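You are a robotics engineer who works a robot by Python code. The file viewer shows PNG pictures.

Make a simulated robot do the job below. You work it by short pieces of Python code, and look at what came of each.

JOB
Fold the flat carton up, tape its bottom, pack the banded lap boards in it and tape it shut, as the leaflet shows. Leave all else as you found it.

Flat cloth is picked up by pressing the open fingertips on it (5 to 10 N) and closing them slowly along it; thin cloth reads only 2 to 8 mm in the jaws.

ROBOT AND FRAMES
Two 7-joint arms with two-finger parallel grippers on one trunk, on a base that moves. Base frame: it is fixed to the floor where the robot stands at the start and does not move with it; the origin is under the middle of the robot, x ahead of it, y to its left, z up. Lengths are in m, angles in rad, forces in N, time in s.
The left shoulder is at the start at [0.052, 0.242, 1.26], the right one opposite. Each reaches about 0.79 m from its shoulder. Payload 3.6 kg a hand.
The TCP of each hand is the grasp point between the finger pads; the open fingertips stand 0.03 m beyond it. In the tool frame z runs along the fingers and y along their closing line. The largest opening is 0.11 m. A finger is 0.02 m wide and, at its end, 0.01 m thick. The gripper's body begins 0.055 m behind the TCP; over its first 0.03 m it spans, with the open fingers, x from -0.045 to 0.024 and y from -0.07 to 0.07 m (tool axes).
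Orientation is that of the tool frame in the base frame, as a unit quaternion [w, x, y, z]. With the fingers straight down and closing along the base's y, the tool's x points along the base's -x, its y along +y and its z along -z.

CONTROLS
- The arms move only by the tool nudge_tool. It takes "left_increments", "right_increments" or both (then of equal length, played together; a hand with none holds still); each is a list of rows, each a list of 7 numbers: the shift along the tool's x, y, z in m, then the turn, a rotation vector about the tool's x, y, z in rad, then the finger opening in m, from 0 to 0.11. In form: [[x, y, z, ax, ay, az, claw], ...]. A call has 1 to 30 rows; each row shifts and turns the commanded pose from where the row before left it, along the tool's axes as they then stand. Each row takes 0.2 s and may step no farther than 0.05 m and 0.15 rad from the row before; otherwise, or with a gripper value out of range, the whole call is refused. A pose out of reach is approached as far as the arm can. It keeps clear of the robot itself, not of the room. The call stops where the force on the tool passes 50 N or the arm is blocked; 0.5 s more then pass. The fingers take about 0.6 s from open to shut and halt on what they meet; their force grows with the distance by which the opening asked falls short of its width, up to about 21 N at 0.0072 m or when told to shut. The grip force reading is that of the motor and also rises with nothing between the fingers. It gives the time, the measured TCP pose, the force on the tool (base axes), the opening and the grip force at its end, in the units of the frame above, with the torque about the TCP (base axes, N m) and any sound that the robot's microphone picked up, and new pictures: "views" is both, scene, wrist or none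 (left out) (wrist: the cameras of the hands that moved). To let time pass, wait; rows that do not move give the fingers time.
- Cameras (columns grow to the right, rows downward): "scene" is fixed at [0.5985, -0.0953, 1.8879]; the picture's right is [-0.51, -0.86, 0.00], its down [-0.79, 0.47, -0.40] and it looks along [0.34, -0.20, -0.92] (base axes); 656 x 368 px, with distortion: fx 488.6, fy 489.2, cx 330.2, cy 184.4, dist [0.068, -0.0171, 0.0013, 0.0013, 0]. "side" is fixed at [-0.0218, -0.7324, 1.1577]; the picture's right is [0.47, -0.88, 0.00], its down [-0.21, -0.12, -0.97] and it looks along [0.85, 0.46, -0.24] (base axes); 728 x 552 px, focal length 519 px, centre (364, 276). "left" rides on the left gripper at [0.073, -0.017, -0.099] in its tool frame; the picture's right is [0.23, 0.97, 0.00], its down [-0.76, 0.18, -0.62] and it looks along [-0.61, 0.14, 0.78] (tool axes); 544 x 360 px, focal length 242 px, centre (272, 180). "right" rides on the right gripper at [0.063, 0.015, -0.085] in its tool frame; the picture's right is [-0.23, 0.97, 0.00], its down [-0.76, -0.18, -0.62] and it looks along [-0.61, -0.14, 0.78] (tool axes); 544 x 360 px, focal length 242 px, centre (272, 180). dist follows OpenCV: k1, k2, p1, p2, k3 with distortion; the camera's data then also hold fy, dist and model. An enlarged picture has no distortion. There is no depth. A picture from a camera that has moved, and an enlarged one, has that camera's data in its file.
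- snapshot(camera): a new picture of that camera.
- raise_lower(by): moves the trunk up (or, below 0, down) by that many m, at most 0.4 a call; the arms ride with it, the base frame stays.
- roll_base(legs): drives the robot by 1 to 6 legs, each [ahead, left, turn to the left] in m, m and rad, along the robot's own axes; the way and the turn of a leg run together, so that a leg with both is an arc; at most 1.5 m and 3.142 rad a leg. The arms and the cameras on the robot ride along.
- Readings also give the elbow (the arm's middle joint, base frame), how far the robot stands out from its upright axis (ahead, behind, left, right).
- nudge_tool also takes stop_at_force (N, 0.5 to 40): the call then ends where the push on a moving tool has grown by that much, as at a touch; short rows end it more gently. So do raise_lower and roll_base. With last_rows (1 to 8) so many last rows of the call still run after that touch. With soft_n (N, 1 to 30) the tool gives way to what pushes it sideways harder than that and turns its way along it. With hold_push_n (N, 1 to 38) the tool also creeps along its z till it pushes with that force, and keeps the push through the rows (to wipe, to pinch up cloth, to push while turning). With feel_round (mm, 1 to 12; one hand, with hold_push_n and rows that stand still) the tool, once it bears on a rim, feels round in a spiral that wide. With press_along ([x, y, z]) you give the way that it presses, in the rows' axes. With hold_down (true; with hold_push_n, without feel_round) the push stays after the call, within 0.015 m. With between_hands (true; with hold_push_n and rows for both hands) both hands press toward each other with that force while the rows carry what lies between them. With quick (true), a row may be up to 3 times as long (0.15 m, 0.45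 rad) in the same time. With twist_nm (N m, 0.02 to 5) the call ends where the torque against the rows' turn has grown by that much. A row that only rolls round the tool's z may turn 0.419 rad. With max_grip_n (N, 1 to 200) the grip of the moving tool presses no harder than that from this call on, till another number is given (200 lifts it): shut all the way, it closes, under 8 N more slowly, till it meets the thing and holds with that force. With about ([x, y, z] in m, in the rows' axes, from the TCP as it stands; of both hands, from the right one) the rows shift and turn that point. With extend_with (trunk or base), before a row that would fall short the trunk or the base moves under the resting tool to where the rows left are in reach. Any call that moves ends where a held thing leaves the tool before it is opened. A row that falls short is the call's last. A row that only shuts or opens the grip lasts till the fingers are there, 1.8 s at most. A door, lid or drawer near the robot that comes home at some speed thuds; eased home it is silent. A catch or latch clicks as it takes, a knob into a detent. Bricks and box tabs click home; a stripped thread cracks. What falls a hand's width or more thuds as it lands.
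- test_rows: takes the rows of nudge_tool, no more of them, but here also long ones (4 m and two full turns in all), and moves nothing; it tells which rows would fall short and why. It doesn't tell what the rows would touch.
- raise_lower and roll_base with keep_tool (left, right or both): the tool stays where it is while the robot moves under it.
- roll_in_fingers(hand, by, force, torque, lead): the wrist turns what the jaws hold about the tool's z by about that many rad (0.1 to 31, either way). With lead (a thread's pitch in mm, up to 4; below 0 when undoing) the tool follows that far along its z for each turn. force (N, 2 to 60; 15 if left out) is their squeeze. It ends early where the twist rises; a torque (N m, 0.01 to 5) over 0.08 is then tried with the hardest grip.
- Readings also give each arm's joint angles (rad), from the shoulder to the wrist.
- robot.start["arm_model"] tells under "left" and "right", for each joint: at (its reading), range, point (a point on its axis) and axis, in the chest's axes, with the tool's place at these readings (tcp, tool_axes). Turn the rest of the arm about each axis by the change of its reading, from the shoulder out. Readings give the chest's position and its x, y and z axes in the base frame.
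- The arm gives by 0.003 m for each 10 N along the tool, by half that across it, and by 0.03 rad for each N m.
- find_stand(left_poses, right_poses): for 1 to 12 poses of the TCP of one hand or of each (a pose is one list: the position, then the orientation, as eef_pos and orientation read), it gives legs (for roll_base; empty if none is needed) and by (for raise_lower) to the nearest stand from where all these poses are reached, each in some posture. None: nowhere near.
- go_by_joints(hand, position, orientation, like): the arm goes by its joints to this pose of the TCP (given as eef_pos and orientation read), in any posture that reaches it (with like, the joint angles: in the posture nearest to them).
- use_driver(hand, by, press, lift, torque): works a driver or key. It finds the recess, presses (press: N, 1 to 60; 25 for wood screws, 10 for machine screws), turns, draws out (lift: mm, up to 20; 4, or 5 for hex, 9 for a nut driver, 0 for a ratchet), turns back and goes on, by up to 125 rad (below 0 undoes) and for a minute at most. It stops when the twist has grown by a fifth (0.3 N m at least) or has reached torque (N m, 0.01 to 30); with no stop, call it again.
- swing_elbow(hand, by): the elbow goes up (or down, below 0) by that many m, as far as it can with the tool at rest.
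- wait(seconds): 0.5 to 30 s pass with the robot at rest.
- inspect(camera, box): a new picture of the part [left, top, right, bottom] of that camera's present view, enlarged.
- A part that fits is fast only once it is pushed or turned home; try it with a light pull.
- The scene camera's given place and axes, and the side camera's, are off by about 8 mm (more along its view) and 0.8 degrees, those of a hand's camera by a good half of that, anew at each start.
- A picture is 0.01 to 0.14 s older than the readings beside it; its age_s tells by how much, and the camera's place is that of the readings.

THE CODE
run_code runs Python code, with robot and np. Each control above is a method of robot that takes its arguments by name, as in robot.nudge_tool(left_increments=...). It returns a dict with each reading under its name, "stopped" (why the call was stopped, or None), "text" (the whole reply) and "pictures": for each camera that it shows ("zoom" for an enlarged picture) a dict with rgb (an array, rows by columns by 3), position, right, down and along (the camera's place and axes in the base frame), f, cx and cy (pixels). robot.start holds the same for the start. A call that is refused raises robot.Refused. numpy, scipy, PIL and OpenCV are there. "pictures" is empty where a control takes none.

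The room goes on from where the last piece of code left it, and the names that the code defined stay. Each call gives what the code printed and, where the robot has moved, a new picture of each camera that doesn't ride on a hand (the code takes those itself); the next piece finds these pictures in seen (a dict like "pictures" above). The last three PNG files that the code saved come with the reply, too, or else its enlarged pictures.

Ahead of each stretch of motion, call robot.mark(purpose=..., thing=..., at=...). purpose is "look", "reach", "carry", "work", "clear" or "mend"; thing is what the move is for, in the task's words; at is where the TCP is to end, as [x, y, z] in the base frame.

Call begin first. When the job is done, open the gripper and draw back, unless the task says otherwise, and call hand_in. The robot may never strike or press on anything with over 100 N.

Request:
begin()

```text
The code runs in /workdir/runs/start0.
time_s: 0.0
left_eef_pos: [0.563, 0.243, 0.842]
left_orientation: [0.001, 0.0, 1.0, 0.0]
left_force: [0.9, -1.4, -0.2]
left_ft_torque: [0.0, -0.01, -0.02]
left_finger_gap: 0.1102
left_finger_force: 0.0
left_joint angles: [1.084, 0.438, -1.213, 0.963, 1.573, -1.613, 0.967]
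left_elbow: [0.3045, 0.3493, 1.1093]
right_eef_pos: [0.4509, -0.134, 0.9526]
right_orientation: [-0.001, 0.0, 1.0, 0.0]
right_force: [1.2, -0.4, 0.6]
right_ft_torque: [-0.02, -0.03, 0.0]
right_finger_gap: 0.11
right_finger_force: 0.0
right_joint angles: [1.634, 0.541, -1.911, 1.751, -2.079, 1.454, -2.332]
right_elbow: [0.3321, -0.3781, 1.2449]
trunk travel left (down, up): [-0.375, 0.388]
robot x, y, heading: [-0.0028, 0.0047, -0.001]
stands out: [0.622, 0.322, 0.423, 0.45]
chest position: [0.032, -0.0005, 1.2619]
chest axes: [[0.996, 0.0, -0.0892], [0.0, 1.0, 0.0], [0.0892, 0.0, 0.996]]
at 0 s; pictures: scene, side
```

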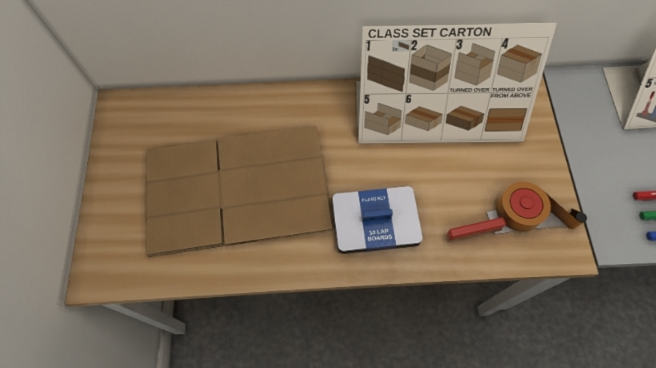

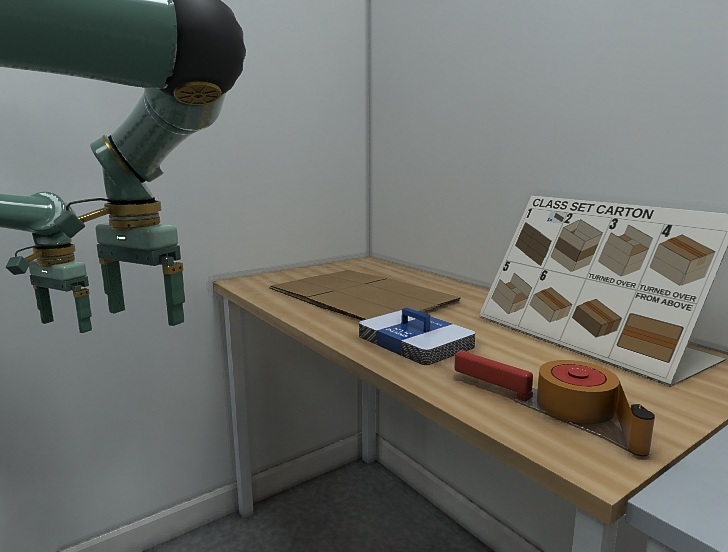

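```python
print(robot.start.keys())
from PIL import Image
def save(p,name):
    Image.fromarray(np.asarray(p['rgb']).astype(np.uint8)).save(name)
r=robot.inspect(camera='scene',box=[350,15,565,150]); save(r['pictures']['zoom'],'a.png')
print({k:(v if k!='rgb' else v.shape) for k,v in r['pictures']['zoom'].items()})
r=robot.inspect(camera='side',box=[480,185,728,395]); save(r['pictures']['zoom'],'b.png')
r=robot.inspect(camera='side',box=[440,330,680,480]); save(r['pictures']['zoom'],'c.png')
print(robot.start['arm_model'])
```

```text
dict_keys(['stopped', 'text', 'time_s', 'left_eef_pos', 'left_orientation', 'left_force', 'left_ft_torque', 'left_finger_gap', 'left_finger_force', 'left_joint angles', 'left_elbow', 'right_eef_pos', 'right_orientation', 'right_force', 'right_ft_torque', 'right_finger_gap', 'right_finger_force', 'right_joint angles', 'right_elbow', 'trunk travel left (down, up)', 'robot x, y, heading', 'stands out', 'chest position', 'chest axes', 'pictures', 'arm_model'])
{'position': array([ 0.5985, -0.0953,  1.8879]), 'right': array([-0.5063, -0.8623,  0.    ]), 'down': array([-0.7922,  0.4652, -0.3951]), 'along': array([ 0.3407, -0.2   , -0.9187]), 'f': 1359.3, 'cx': -20.8, 'cy': 467.4, 'age_s': 0.047, 'rgb': (373, 656, 3)}
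{'left': {'at': [1.08385, 0.43738, -1.2137, 0.96412, 1.57219, -1.61181, 0.96674], 'range': [[-1.15192, 2.96706], [-0.40143, 2.56563], [-2.56563, 2.56563], [0.03491, 2.51327], [-2.86234, 2.86234], [-2.86234, 2.86234], [-3.00197, 3.00197]], 'point': [[0.0193, 0.1737, 0.0002], [0.0193, 0.2417, 0.0002], [0.0942, 0.2813, -0.0394], [0.2841, 0.3491, -0.1283], [0.3758, 0.3313, -0.1534], [0.5479, 0.2421, -0.1807], [0.5529, 0.2421, -0.2355]], 'axis': [[0.0, -1.0, 0.0], [0.4674, 0.0, 0.8841], [-0.8008, -0.4236, 0.4234], [-0.307, -0.3166, -0.8975], [-0.879, 0.4558, 0.1399], [-0.7552, -0.4919, 0.4332], [-0.0911, 0.0001, 0.9958]], 'slides': [False, False, False, False, False, False, False], 'tcp': [0.5652, 0.2421, -0.37], 'tool_axes': [[-0.9959, -0.0002, -0.091], [-0.0002, 1.0, -0.0001], [0.0911, -0.0001, -0.9958]]}, 'right': {'at': [1.63276, 0.54158, -1.91166, 1.75039, -2.07939, 1.45438, -2.33228], 'range': [[-1.15192, 2.96706], [-0.40143, 2.56563], [-2.56563, 2.56563], [0.03491, 2.51327], [-2.86234, 2.86234], [-2.86234, 2.86234], [-3.00197, 3.00197]], 'point': [[0.0193, -0.1737, 0.0002], [0.0193, -0.2417, 0.0002], [0.0993, -0.29, 0.0052], [0.3008, -0.379, 0.0081], [0.3598, -0.3079, -0.0203], [0.4273, -0.1342, -0.0806], [0.4322, -0.1343, -0.1354]], 'axis': [[0.0, -1.0, 0.0], [0.0625, 0.0, -0.998], [0.8552, -0.5155, 0.0536], [0.1131, 0.2864, 0.9514], [0.3449, 0.8867, -0.3079], [-0.58, 0.5972, -0.554], [0.0889, -0.0001, -0.996]], 'slides': [False, False, False, False, False, False, False], 'tcp': [0.4442, -0.1343, -0.2699], 'tool_axes': [[-0.996, -0.0003, -0.0889], [-0.0003, 1.0, -0.0001], [0.0889, -0.0001, -0.996]]}}
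at 0 s; pictures: a.png, b.png, c.png
```

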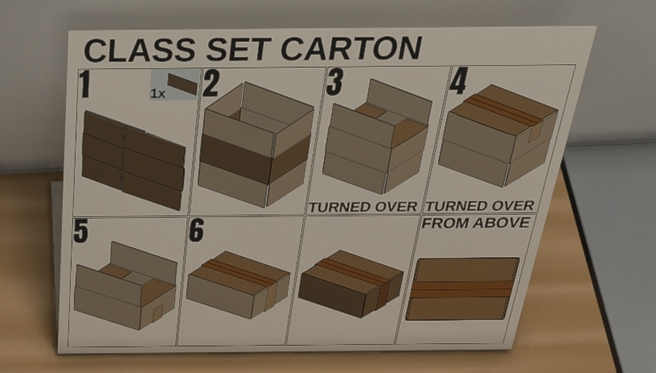

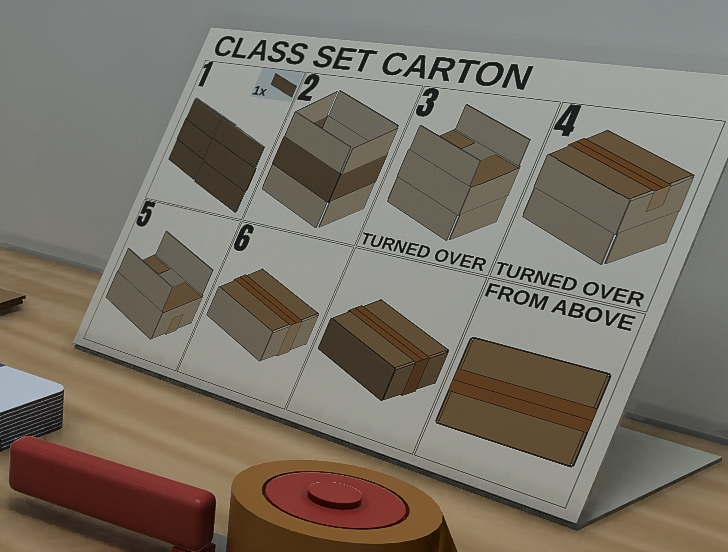

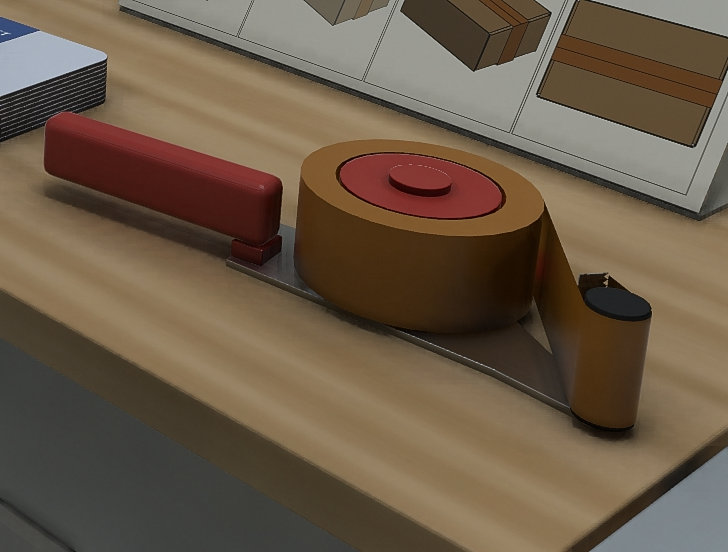

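```python
def zoom(cam,box,name):
    r=robot.inspect(camera=cam,box=box); p=r['pictures']['zoom']; save(p,name); return p
zg=zoom('scene',[435,165,605,260],'a.png')
zc=zoom('scene',[125,115,375,265],'b.png')
zs=zoom('side',[260,255,480,375],'c.png')
```

```text
at 0 s; pictures: a.png, b.png, c.png
```

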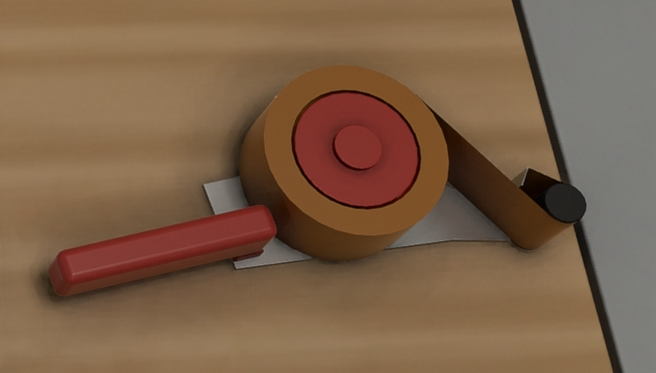

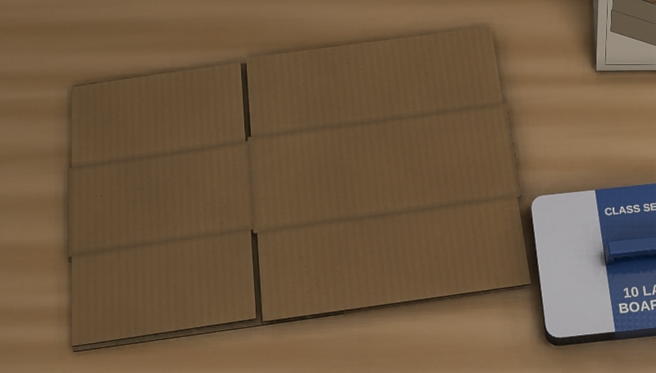

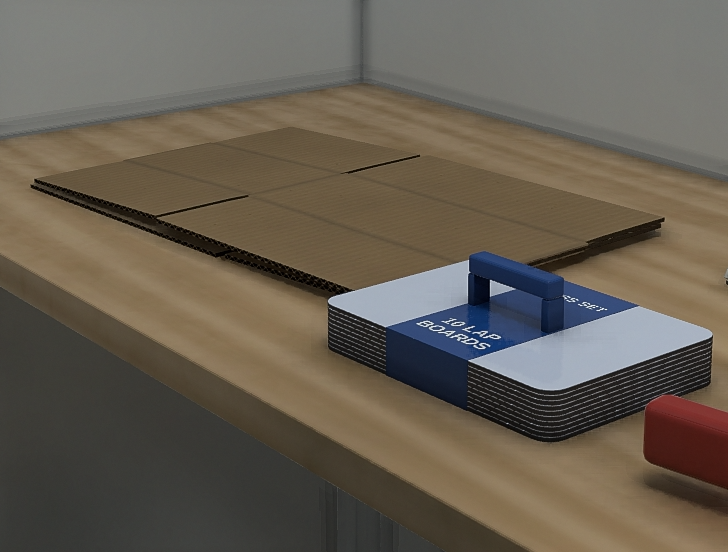

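```python
z1=zoom('side',[590,225,728,310],'a.png')
z2=zoom('side',[570,375,680,465],'b.png')
z3=zoom('scene',[530,185,600,240],'c.png')
```

```text
at 0 s; pictures: a.png, b.png, c.png
```

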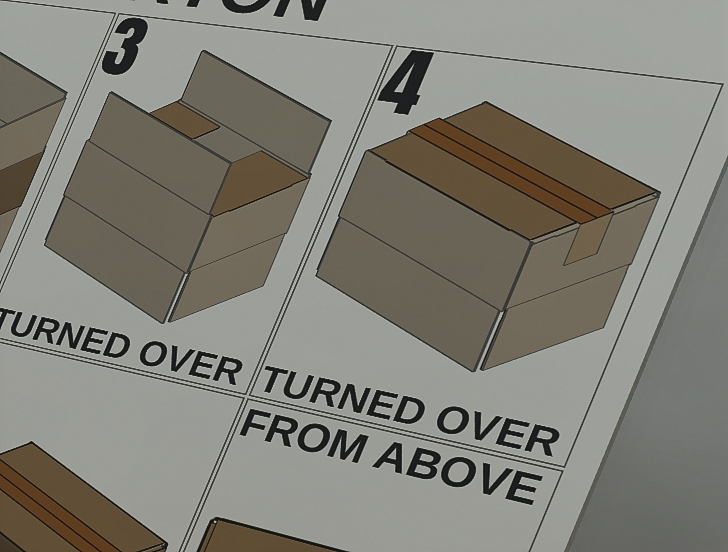

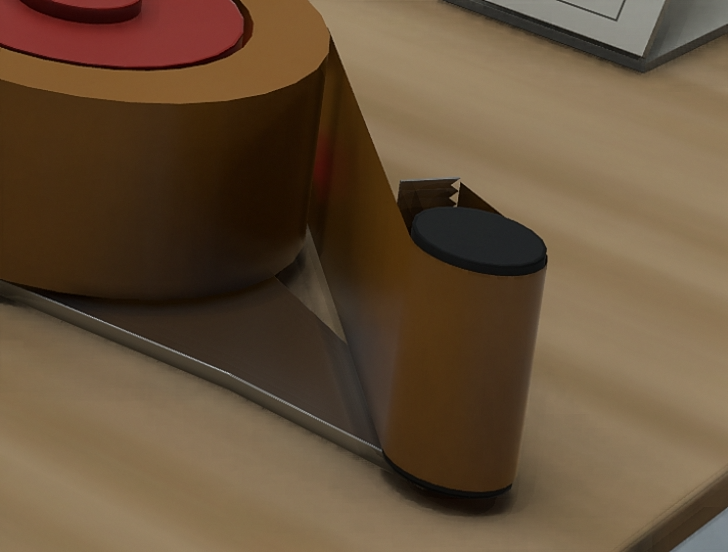

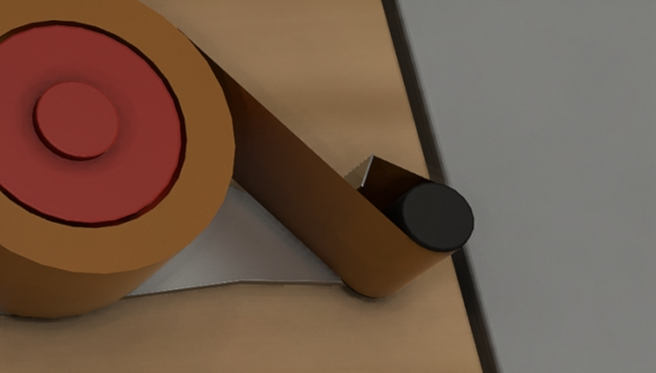

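```python
import cv2
from scipy.spatial.transform import Rotation as Rot
np.set_printoptions(precision=4,suppress=True,linewidth=160)
print({k:{kk:(vv if kk!='rgb' else vv.shape) for kk,vv in v.items()} for k,v in robot.start['pictures'].items()})
def ray(p,u,v):
    f=p['f']; fy=p.get('fy',f)
    if p.get('dist') is not None and np.any(np.array(p['dist'])!=0):
        K=np.array([[f,0,p['cx']],[0,fy,p['cy']],[0,0,1.]])
        x,y=cv2.undistortPoints(np.array([[[u,v]]],float),K,np.array(p['dist'],float))[0,0]
    else:
        x=(u-p['cx'])/f; y=(v-p['cy'])/fy
    d=np.array(p['along'])+x*np.array(p['right'])+y*np.array(p['down'])
    return np.array(p['position'],float),d/np.linalg.norm(d)
def onz(p,u,v,z):
    o,d=ray(p,u,v); return o+d*(z-o[2])/d[2]
def tri(*obs):
    A=np.zeros((3,3));b=np.zeros(3);R=[]
    for p,u,v in obs:
        o,d=ray(p,u,v); M=np.eye(3)-np.outer(d,d); A+=M;b+=M@o;R.append((o,M))
    x=np.linalg.solve(A,b)
    return x,[round(float(np.linalg.norm(M@(x-o))),4) for o,M in R]
def proj(p,X):
    d=np.array(X,float)-np.array(p['position'])
    x=d@np.array(p['right']);y=d@np.array(p['down']);z=d@np.array(p['along'])
    x/=z;y/=z
    if p.get('dist') is not None:
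        k1,k2,p1,p2,k3=p['dist']; r2=x*x+y*y; s=1+k1*r2+k2*r2*r2+k3*r2**3
        x,y=x*s+2*p1*x*y+p2*(r2+2*x*x), y*s+p1*(r2+2*y*y)+2*p2*x*y
    return np.array([p['cx']+p['f']*x,p['cy']+p.get('fy',p['f'])*y])
S0=robot.start['pictures']['scene'];D0=robot.start['pictures']['side']
print('carton near-left',tri((zc,72,348),(zs,33,183)))
print('carton far-left',tri((zc,72,86),(zs,291,127)))
print('carton far-right',tri((zc,492,27),(zs,664,218)))
print('slot near',tri((zc,258,320),(zs,158,216)))
print('slot near in',tri((zc,254,232),(zs,247,196)))
print('slot far in',tri((zc,248,139),(zs,346,172)))
print('slot far',tri((zc,244,63),(zs,420,155)))
print('table nl',tri((S0,66,303),(D0,214,281)))
print('table fl',tri((S0,98,89),(D0,370,256)))
print('table nr',tri((S0,598,274),(D0,612,505)))
print('roller top',tri((z3,437,216),(z2,479,237)))
zgs=zoom('side',[440,330,680,480],'c.png')
print('hub',tri((zg,358,147),(zgs,420,177)))
print('plate corner',tri((zg,235,268),(zgs,226,261)))
```

```text
{'scene': {'position': array([ 0.5985, -0.0953,  1.8879]), 'right': array([-0.5063, -0.8623,  0.    ]), 'down': array([-0.7922,  0.4652, -0.3951]), 'along': array([ 0.3407, -0.2   , -0.9187]), 'f': 488.6, 'cx': 330.2, 'cy': 184.4, 'fy': 489.2, 'dist': array([ 0.068 , -0.0171,  0.0013,  0.0013,  0.    ]), 'model': 'radial', 'age_s': 0.047, 'rgb': (368, 656, 3)}, 'right': {'position': array([ 0.3897, -0.1187,  1.0373]), 'right': array([ 0.2266,  0.974 , -0.0006]), 'down': array([ 0.7635, -0.1772,  0.621 ]), 'along': array([ 0.6048, -0.1412, -0.7837]), 'f': 242.5, 'cx': 272.0, 'cy': 180.0, 'age_s': 0.034, 'rgb': (360, 544, 3)}, 'left': {'position': array([0.4893, 0.2254, 0.9404]), 'right': array([-0.2277,  0.9737,  0.0017]), 'down': array([0.7612, 0.1769, 0.6241]), 'along': array([ 0.6073,  0.1434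, -0.7814]), 'f': 242.5, 'cx': 272.0, 'cy': 180.0, 'age_s': 0.044, 'rgb': (360, 544, 3)}, 'side': {'position': array([-0.0218, -0.7324,  1.1577]), 'right': array([ 0.4743, -0.8803,  0.    ]), 'down': array([-0.214 , -0.1153, -0.97  ]), 'along': array([ 0.8539,  0.4601, -0.2431]), 'f': 519.3, 'cx': 364.0, 'cy': 276.0, 'age_s': 0.041, 'rgb': (552, 728, 3)}}
carton near-left (array([1.0575, 0.1245, 0.7896]), [0.012, 0.012])
carton far-left (array([1.3048, 0.0225, 0.7981]), [0.0137, 0.0137])
carton far-right (array([ 1.1507, -0.3746,  0.8066]), [0.0088, 0.0088])
slot near (array([ 0.9937, -0.0378,  0.8002]), [0.0084, 0.0084])
slot near in (array([ 1.0719, -0.0699,  0.8015]), [0.0108, 0.0108])
slot far in (array([ 1.1622, -0.107 ,  0.8043]), [0.01, 0.01])
slot far (array([ 1.2384, -0.138 ,  0.806 ]), [0.0117, 0.0117])
table nl (array([1.0477, 0.3151, 0.7841]), [0.0139, 0.0139])
table fl (array([1.5331, 0.0652, 0.7959]), [0.0157, 0.0157])
table nr (array([ 0.5183, -0.7382,  0.79  ]), [0.0004, 0.0004])
roller top (array([ 0.6352, -0.7612,  0.8462]), [0.0011, 0.0011])
hub (array([ 0.7208, -0.679 ,  0.8479]), [0.0022, 0.0022])
plate corner (array([ 0.7038, -0.5978,  0.7928]), [0.0025, 0.0025])
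at 0 s; pictures: c.png
```

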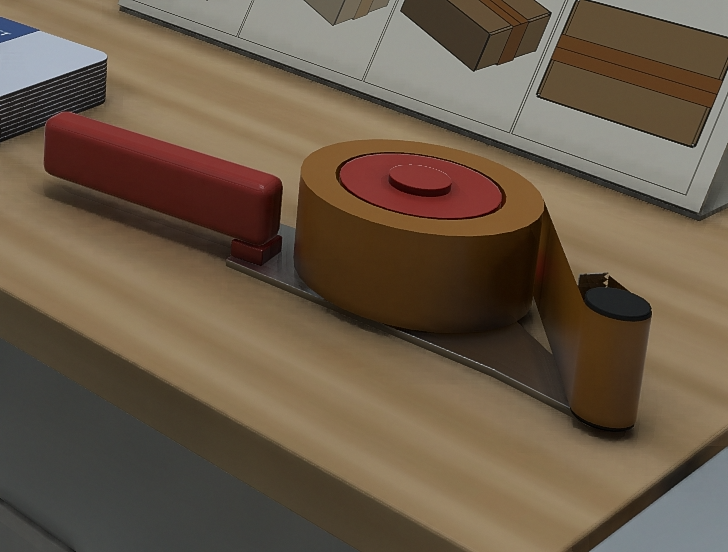

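```python
L0=robot.snapshot(camera='left')['pictures']['left']; R0=robot.snapshot(camera='right')['pictures']['right']
def up(p,name,s=2):
    im=Image.fromarray(np.asarray(p['rgb']).astype(np.uint8)); im.resize((int(im.width*s),int(im.height*s)),Image.LANCZOS).save(name)
up(L0,'a.png');up(R0,'b.png');up(S0,'c.png')
```

```text
at 0 s; pictures: a.png, b.png, c.png
```

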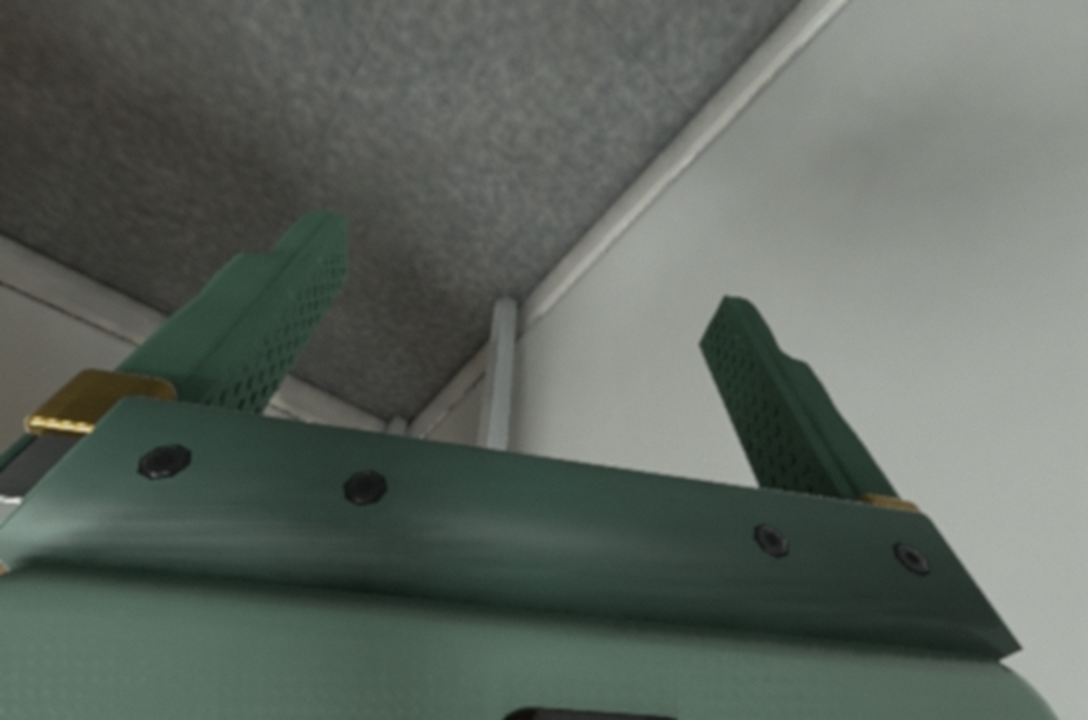

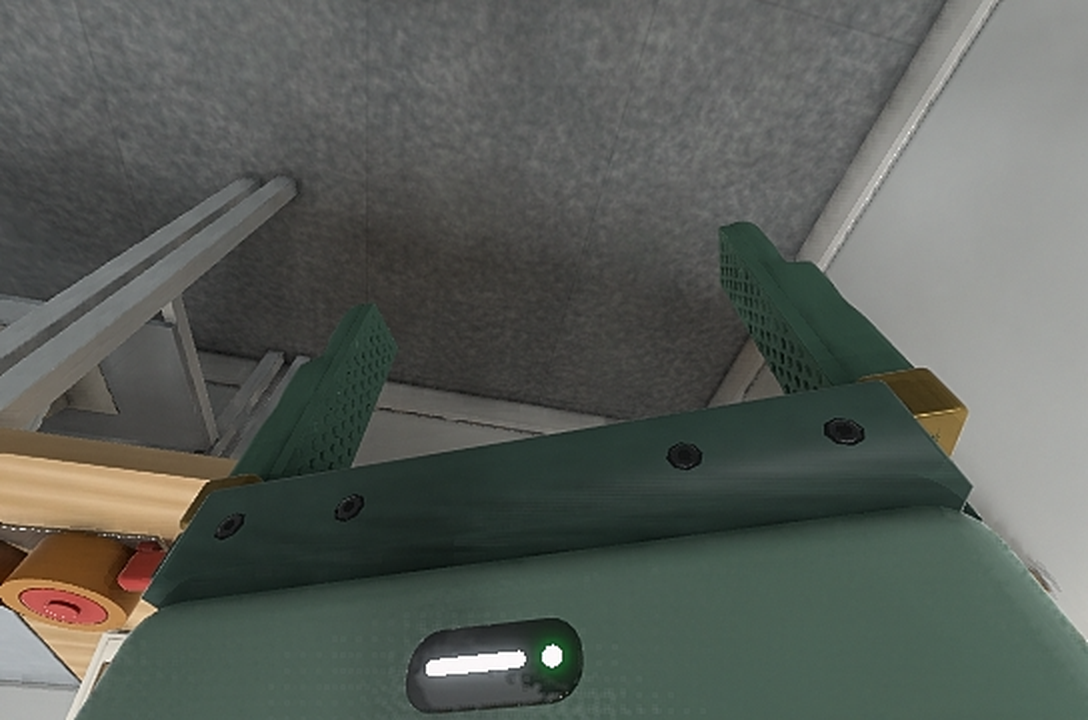

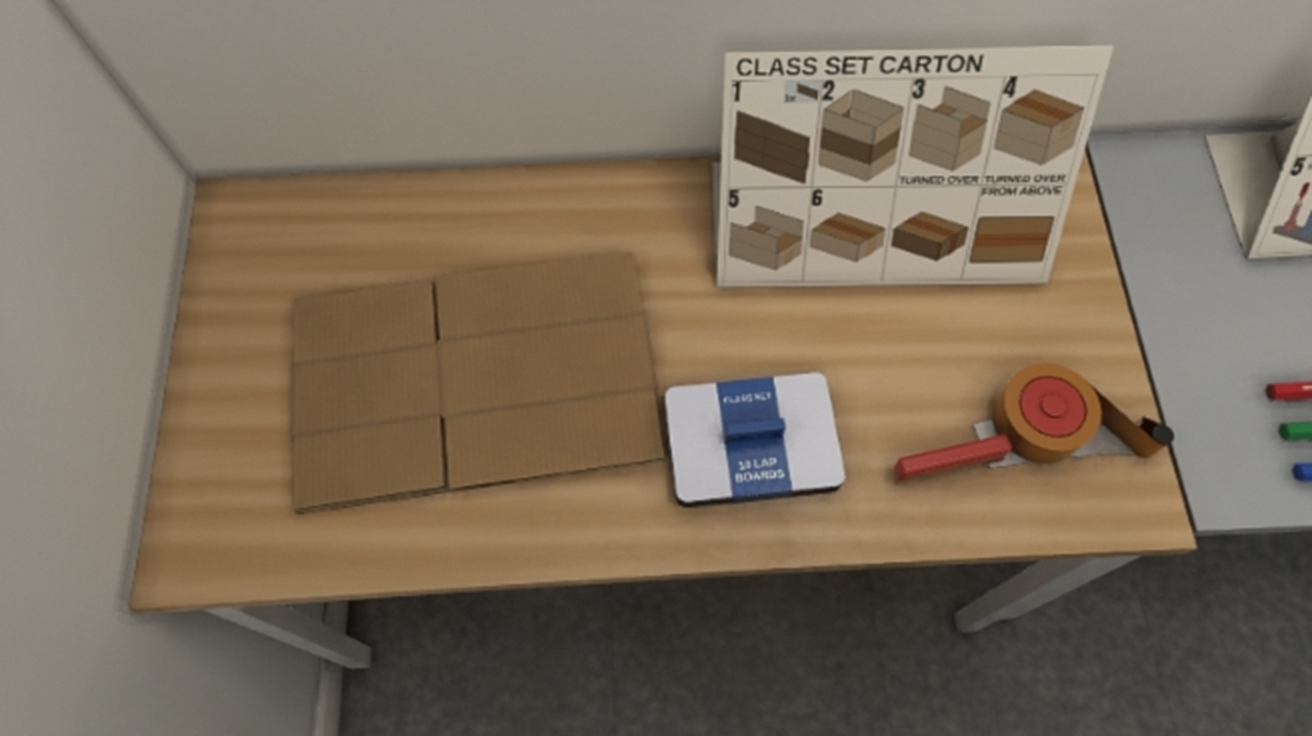

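```python
zf=zoom('side',[20,240,200,345],'a.png')
zt1=zoom('side',[200,240,400,330],'b.png')
zt2=zoom('side',[560,420,728,552],'c.png')
for n,p in (('L',[0.563,0.243,0.842]),('R',[0.4509,-0.134,0.9526])):
    for s in (-1,1):
        print(n,s,proj(zf,np.array(p)+[0,s*0.06,-0.03]))
```

```text
L -1 [286.5449 428.0455]
L 1 [134.7688 389.2317]
R -1 [651.0076 401.409 ]
R 1 [414.0453 349.4742]
at 0 s; pictures: a.png, b.png, c.png
```

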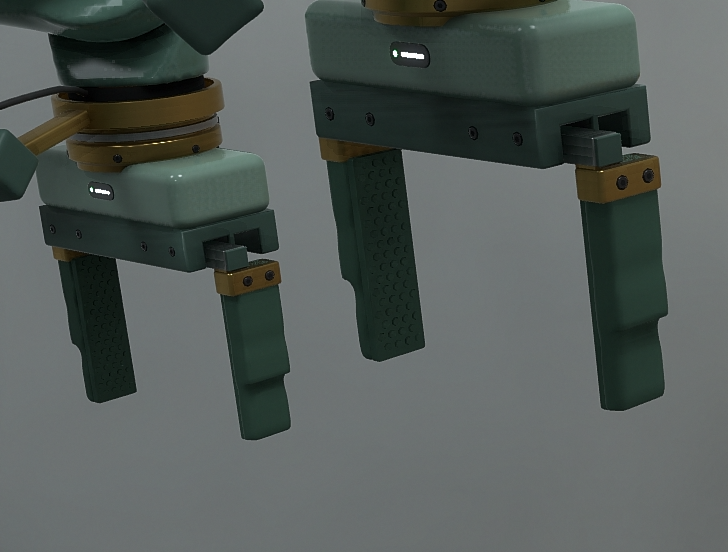

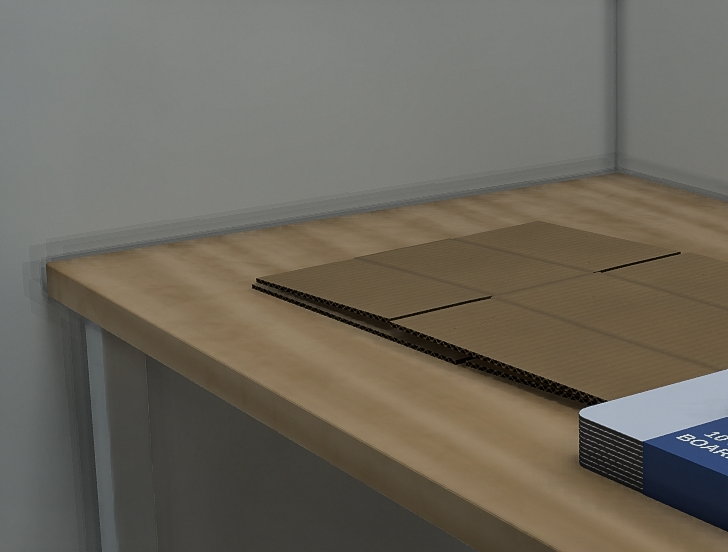

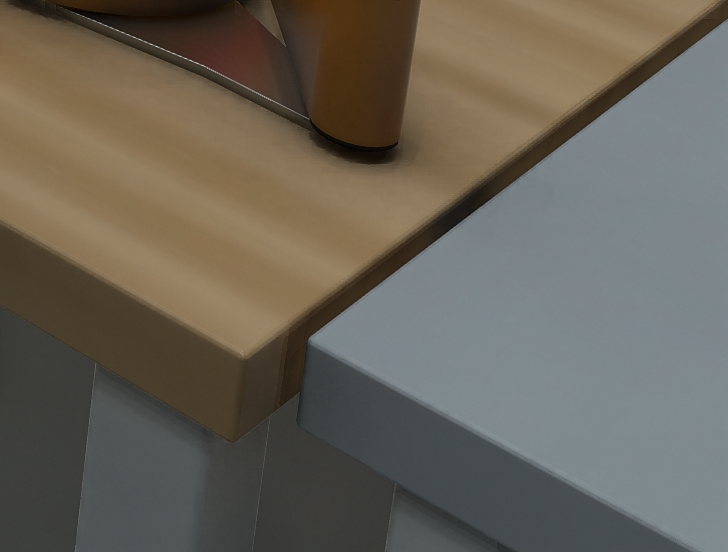

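```python
zA=zoom('scene',[325,175,435,260],'a.png')
zB=zoom('scene',[50,200,230,320],'b.png')
zC=zoom('scene',[520,225,640,290],'c.png')
```

```text
at 0 s; pictures: a.png, b.png, c.png
```

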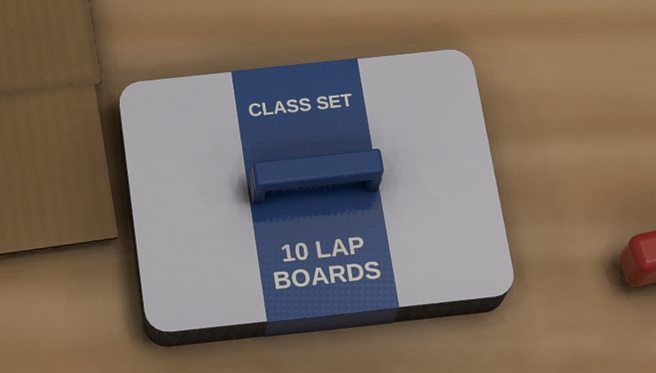

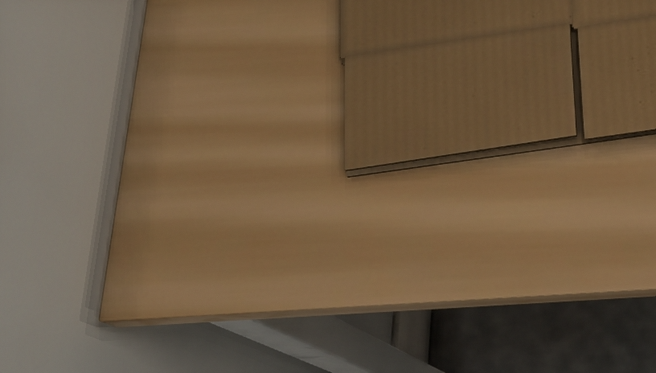

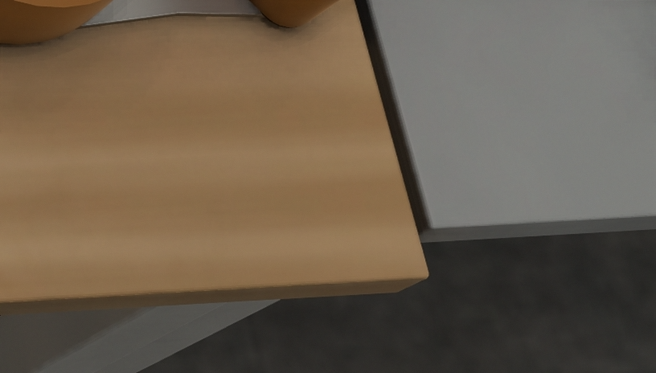

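```python
zD=zoom('side',[350,295,480,375],'a.png')
zE=zoom('side',[262,262,382,325],'b.png')
zF=zoom('scene',[135,200,345,265],'c.png')
```

```text
at 0 s; pictures: a.png, b.png, c.png
```

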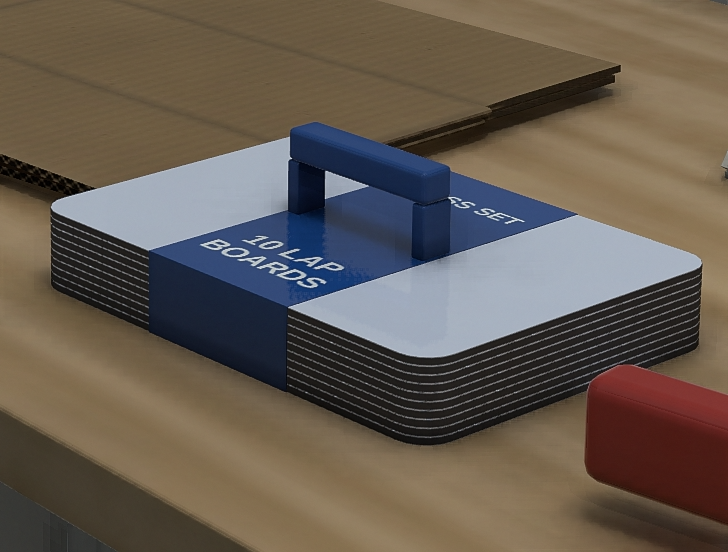

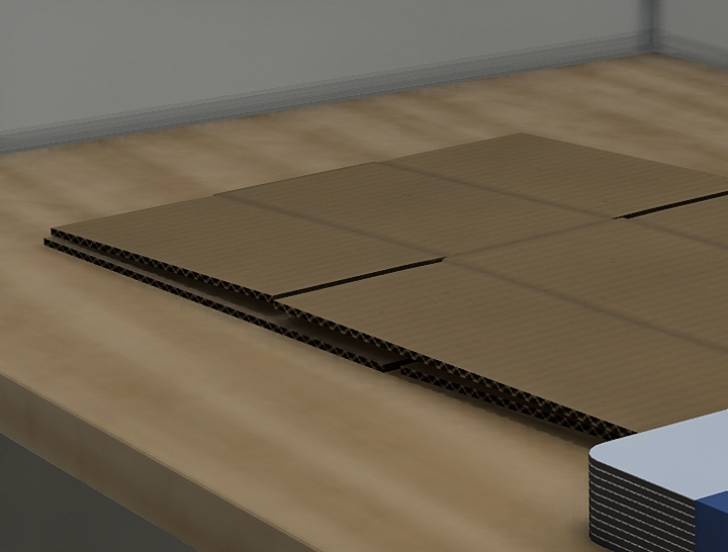

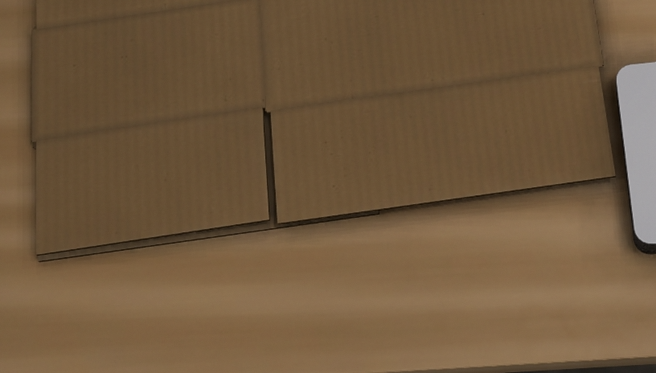

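```python
from scipy.optimize import least_squares
CORR={'scene':np.zeros(6),'side':np.zeros(6)}
def which(p):
    for n,q in (('scene',S0),('side',D0)):
        if np.linalg.norm(np.array(p['position'])-q['position'])<1e-3: return n
    return None
def cor(p,C=None):
    C=C or CORR
    n=which(p)
    if n is None: return p
    R=Rot.from_rotvec(C[n][3:]).as_matrix()
    q=dict(p); q['position']=np.array(p['position'])+C[n][:3]
    for k in ('right','down','along'): q[k]=R@np.array(p[k])
    return q
pts={
 'tnl':[(zB,101,321),(zt1,47,263)],
 'tnr':[(zC,429,276),(zt2,245,357)],
 'tfl':[(S0,98,89.5),(zt1,617,173)],
 'g':[(zC,430,228),(zt2,311,338)],
 'cnl':[(zF,37,254),(zE,51,228)],
 'cfl':[(zc,72,86),(zE,521,133)],
 'cfr':[(zc,492,26),(zD,621,65)],
 'sn':[(zF,269,219),(zE,272,296)],
 'sni':[(zF,264,108),(zE,441,257)],
 'sfi':[(zc,246,140),(zE,615,217)],
 'b1':[(zA,266,321),(zD,149,250)],
 'b2':[(zA,399,307),(zD,287,306)],
 'b3':[(zA,358,58),(zD,578,215)],
 'roller':[(z3,437,216),(z2,479,237)],
 'hub':[(zg,358,147),(zgs,420,177)],
 'pl':[(zg,235,268),(zgs,226,261)],
 'lf1':[(S0,362.5,26),(D0,531,194.5)],
 'lf2':[(S0,359,142.5),(D0,480,316)],
 'lf3':[(S0,524,141),(D0,671,384)],
}
known=[([0.4509,-0.134-0.06,0.9226],zf,633,402),([0.4509,-0.134+0.06,0.9226],zf,393.5,351.5),([0.563,0.183,0.812],zf,266.5,433),([0.563,0.303,0.812],zf,111.5,396)]
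names=list(pts)
X0=np.array([tri(*pts[n])[0] for n in names])
def res(x):
    C={'scene':x[:6],'side':x[6:12]}; X=x[12:].reshape(-1,3); r=[]
    for c in C.values(): r+=list(c[:3]/0.006)+list(c[3:]/0.01)
    for n,P in zip(names,X):
        for p,u,v in pts[n]:
            sg=0.8 if p['f']<600 else 2.0
            r+=list((proj(cor(p,C),P)-[u,v])/sg)
    for P,p,u,v in known: r+=list((proj(cor(p,C),P)-[u,v])/3)
    d=dict(zip(names,X))
    r+=[(d['tnl'][2]-d['tnr'][2])/0.001,(d['tfl'][2]-d['tnr'][2])/0.002,(d['b1'][2]-d['b2'][2])/0.001,(d['b1'][2]-d['b3'][2])/0.001]
    r+=[(d['tfl']-d['tnl'])@(d['tnr']-d['tnl'])/0.002]
    return np.array(r)
s=least_squares(res,np.r_[np.zeros(12),X0.ravel()])
CORR={'scene':s.x[:6],'side':s.x[6:12]}
print(CORR,s.cost)
W=dict(zip(names,s.x[12:].reshape(-1,3)))
for n in names: print(n,W[n],tri(*[(cor(p),u,v) for p,u,v in pts[n]])[1])
e=W['tnr']-W['tnl'];print(np.linalg.norm(e),np.degrees(np.arctan2(e[1],e[0])),np.linalg.norm(W['tfl']-W['tnl']))
```

```text
{'scene': array([-0.0006,  0.0001,  0.0004,  0.0002,  0.0052,  0.0158]), 'side': array([-0.0008,  0.0002, -0.0017,  0.0041,  0.0021, -0.0103])} 3.470428206855859
tnl [1.0418 0.3152 0.7839] [0.0003, 0.0003]
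tnr [ 0.5214 -0.7431  0.7839] [0.0002, 0.0002]
tfl [1.5411 0.0699 0.7842] [0.0001, 0.0001]
g [ 0.5364 -0.7575  0.7842] [0.0004, 0.0004]
cnl [1.0566 0.1221 0.7915] [0.0002, 0.0002]
cfl [1.3084 0.0242 0.7918] [0.0003, 0.0003]
cfr [ 1.1582 -0.3757  0.798 ] [0.0001, 0.0001]
sn [ 0.9955 -0.0367  0.797 ] [0.0001, 0.0001]
sni [ 1.0756 -0.0688  0.7976] [0.0007, 0.0007]
sfi [ 1.1653 -0.1041  0.7978] [0.0003, 0.0003]
b1 [ 0.8182 -0.3156  0.8137] [0.0002, 0.0002]
b2 [ 0.7908 -0.3791  0.8138] [0.0002, 0.0002]
b3 [ 0.9191 -0.4346  0.8136] [0.0001, 0.0001]
roller [ 0.6401 -0.766   0.8391] [0.0001, 0.0001]
hub [ 0.7256 -0.6829  0.8411] [0.0001, 0.0001]
pl [ 0.7069 -0.6008  0.787 ] [0.0001, 0.0001]
lf1 [ 1.1955 -0.5159  1.0478] [0.0004, 0.0004]
lf2 [ 1.0676 -0.4482  0.7882] [0.0002, 0.0002]
lf3 [ 0.8662 -0.8088  0.7904] [0.0, 0.0]
1.1793780941984908 -116.18318081710481 0.5563139242655719
at 0 s; pictures: none, as the robot has not moved
```

```python
TH=np.radians(-26.18); RT=Rot.from_rotvec([0,0,TH]).as_matrix(); OT=np.array([1.0418,0.3152,0.784])
def b2t(P): return (np.array(P)-OT)@RT
def t2b(P): return OT+RT@np.array(P,float)
def onh(p,u,v,h): return b2t(onz(cor(p),u,v,OT[2]+h))
def trit(*obs):
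    x,e=tri(*[(cor(p),u,v) for p,u,v in obs]); return b2t(x),e
for n in names: print(n,b2t(W[n]))
print('robot',b2t([0,0,0]))
print('carton')
for n,uv,h in [('nl',(72,346),.008),('fl',(72,86),.008),('fr',(492,26),.014),('nr',(530,284),.014),('body nl',(67,257),.008),('body fl',(68,167),.008),('body fr',(508,103),.014),('body nr',(521,196),.014),('sn l',(254,318),.013),('sn r',(261,320),.013),('sni',(253,231),.013),('sfi',(248,139),.013),('sf',(244,62),.013)]:
    print(n,onh(zc,*uv,h))
print('boards')
for uv in [(120,95),(143,315),(513,285),(474,65),(135,81),(455,50),(160,331),(495,299)]: print(onh(zA,*uv,0.030))
print('handle',trit((zA,250,163),(zD,290,128)),trit((zA,383,170),(zD,428,175)),trit((zA,380,150),(zD,450,166)))
print('gun handle',trit((zg,62,252),(zgs,62,113)),trit((zg,270,207),(zgs,280,178)),trit((zg,72,280),(zgs,48,122)),trit((zg,275,235),(zgs,262,190)))
print('blade',trit((z3,373,156),(z2,459,178)),trit((z3,362,187),(z2,399,181)))
```

```text
tnl [-0.      0.     -0.0001]
tnr [-0.0001 -1.1794 -0.0001]
tfl [0.5563 0.0002 0.0002]
g [ 0.0197 -1.1856  0.0002]
cnl [ 0.0985 -0.1668  0.0075]
cfl [ 0.3676 -0.1435  0.0078]
cfr [ 0.4093 -0.5687  0.014 ]
sn [ 0.1137 -0.3362  0.013 ]
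sni [ 0.1997 -0.3297  0.0136]
sfi [ 0.2958 -0.3218  0.0138]
b1 [ 0.0777 -0.6648  0.0297]
b2 [ 0.0811 -0.7338  0.0298]
b3 [ 0.2207 -0.7271  0.0296]
roller [ 0.1166 -1.1475  0.0551]
hub [ 0.1566 -1.0353  0.0571]
pl [ 0.1036 -0.9698  0.003 ]
lf1 [ 0.5046 -0.678   0.2638]
lf2 [ 0.36   -0.6737  0.0042]
lf3 [ 0.3383 -1.0862  0.0064]
robot [-0.7959 -0.7425 -0.784 ]
carton
nl [ 0.0982 -0.1671  0.008 ]
fl [ 0.3679 -0.1439  0.008 ]
fr [ 0.4094 -0.5687  0.014 ]
nr [ 0.1316 -0.5911  0.014 ]
body nl [ 0.1854 -0.1549  0.008 ]
body fl [ 0.2788 -0.1477  0.008 ]
body fr [ 0.3209 -0.5805  0.014 ]
body nr [ 0.2206 -0.5877  0.014 ]
sn l [ 0.1138 -0.3344  0.013 ]
sn r [ 0.1115 -0.3409  0.013 ]
sni [ 0.1998 -0.331   0.013 ]
sfi [ 0.2966 -0.3233  0.013 ]
sf [ 0.3827 -0.3167  0.013 ]
boards
[ 0.2063 -0.597   0.03  ]
[ 0.0841 -0.6015  0.03  ]
[ 0.089  -0.7939  0.03  ]
[ 0.2128 -0.789   0.03  ]
[ 0.2139 -0.6056  0.03  ]
[ 0.2221 -0.7798  0.03  ]
[ 0.0751 -0.6097  0.03  ]
[ 0.0821 -0.7836  0.03  ]
handle (array([ 0.1499, -0.6587,  0.0592]), [0.0038, 0.0038]) (array([ 0.1457, -0.729 ,  0.0599]), [0.0004, 0.0004]) (array([ 0.1563, -0.7284,  0.0609]), [0.0004, 0.0004])
gun handle (array([ 0.1062, -0.8565,  0.0433]), [0.0012, 0.0012]) (array([ 0.1264, -0.9811,  0.0452]), [0.0005, 0.0005]) (array([ 0.0902, -0.8604,  0.043 ]), [0.0002, 0.0002]) (array([ 0.1105, -0.9819,  0.0433]), [0.0002, 0.0002])
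blade (array([ 0.1392, -1.1322,  0.0542]), [0.0001, 0.0001]) (array([ 0.1284, -1.1256,  0.0542]), [0.0002, 0.0002])
at 0 s; pictures: none, as the robot has not moved
```

```python
AM=robot.start['arm_model']
def fk_chest(side,q,full=False):
    m=AM[side]; R=np.eye(3); t=np.zeros(3); pts=[];axs=[]
    for i in range(7):
        p=np.array(m['point'][i]);a=np.array(m['axis'][i]);a=a/np.linalg.norm(a)
        pts.append(R@p+t);axs.append(R@a)
        d=q[i]-m['at'][i];K=np.array([[0,-a[2],a[1]],[a[2],0,-a[0]],[-a[1],a[0],0]])
        Ri=np.eye(3)+np.sin(d)*K+(1-np.cos(d))*K@K
        t=R@(p-Ri@p)+t; R=R@Ri
    P=R@np.array(m['tcp'])+t; Rt=R@np.array(m['tool_axes']).T
    return (P,Rt,np.array(pts),np.array(axs)) if full else (P,Rt)
st=robot.start
Cp=np.array(st['chest position']);Cr=np.array(st['chest axes']).T
for s in ('left','right'):
    P,R=fk_chest(s,st[s+'_joint angles']); print(Cp+Cr@P,Cr@R)
    P,R,pts_,axs=fk_chest(s,np.zeros(7),True); print('zero',P,R,pts_,axs,sep='\n')
print(robot.test_rows(left_increments=[[0,0,-0.05,0,0,0,0.11]]))
print([m for m in dir(robot) if not m.startswith('_')])
```

```text
[0.5619 0.2424 0.8431] [[-1.     -0.0019  0.001 ]
 [-0.0019  1.      0.0003]
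 [-0.0009  0.0003 -0.9999]]
zero
[ 0.0199  0.2417 -0.7898]
[[-1.      0.      0.0007]
 [ 0.      1.     -0.    ]
 [-0.0006  0.     -1.    ]]
[[ 0.0193  0.1737  0.0002]
 [ 0.0193  0.2417  0.0002]
 [ 0.0194  0.2417 -0.0933]
 [ 0.0486  0.2417 -0.3117]
 [ 0.0195  0.2417 -0.404 ]
 [ 0.0198  0.2417 -0.5997]
 [ 0.0198  0.2417 -0.6548]]
[[ 0.     -1.      0.    ]
 [ 1.      0.      0.0006]
 [-0.0006 -0.      1.    ]
 [-0.     -1.     -0.0001]
 [-0.0007 -0.0001  1.    ]
 [-0.0004 -0.8659  0.5002]
 [-0.0007  0.      1.    ]]
[ 0.4506 -0.1342  0.9542] [[-0.9999 -0.0012  0.001 ]
 [-0.0012  1.      0.001 ]
 [-0.001   0.001  -0.9999]]
zero
[ 0.0198 -0.2418 -0.7898]
[[-1.      0.0001  0.0006]
 [ 0.0001  1.     -0.0001]
 [-0.0006 -0.0001 -1.    ]]
[[ 0.0193 -0.1737  0.0002]
 [ 0.0193 -0.2417  0.0002]
 [ 0.0193 -0.2418 -0.0934]
 [ 0.0486 -0.2418 -0.3117]
 [ 0.0195 -0.2418 -0.4039]
 [ 0.0196 -0.2419 -0.5997]
 [ 0.0197 -0.2418 -0.6548]]
[[ 0.     -1.      0.    ]
 [-1.      0.     -0.0006]
 [ 0.0006 -0.     -1.    ]
 [-0.     -1.     -0.0001]
 [ 0.0006  0.     -1.    ]
 [ 0.0002 -0.866  -0.5001]
 [ 0.0006 -0.0001 -1.    ]]
{'stopped': None, 'text': 'every row is in reach', 'every row is in reach': '', 'pictures': {}}
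['Refused', 'start']
at 0 s; pictures: scene, side
```

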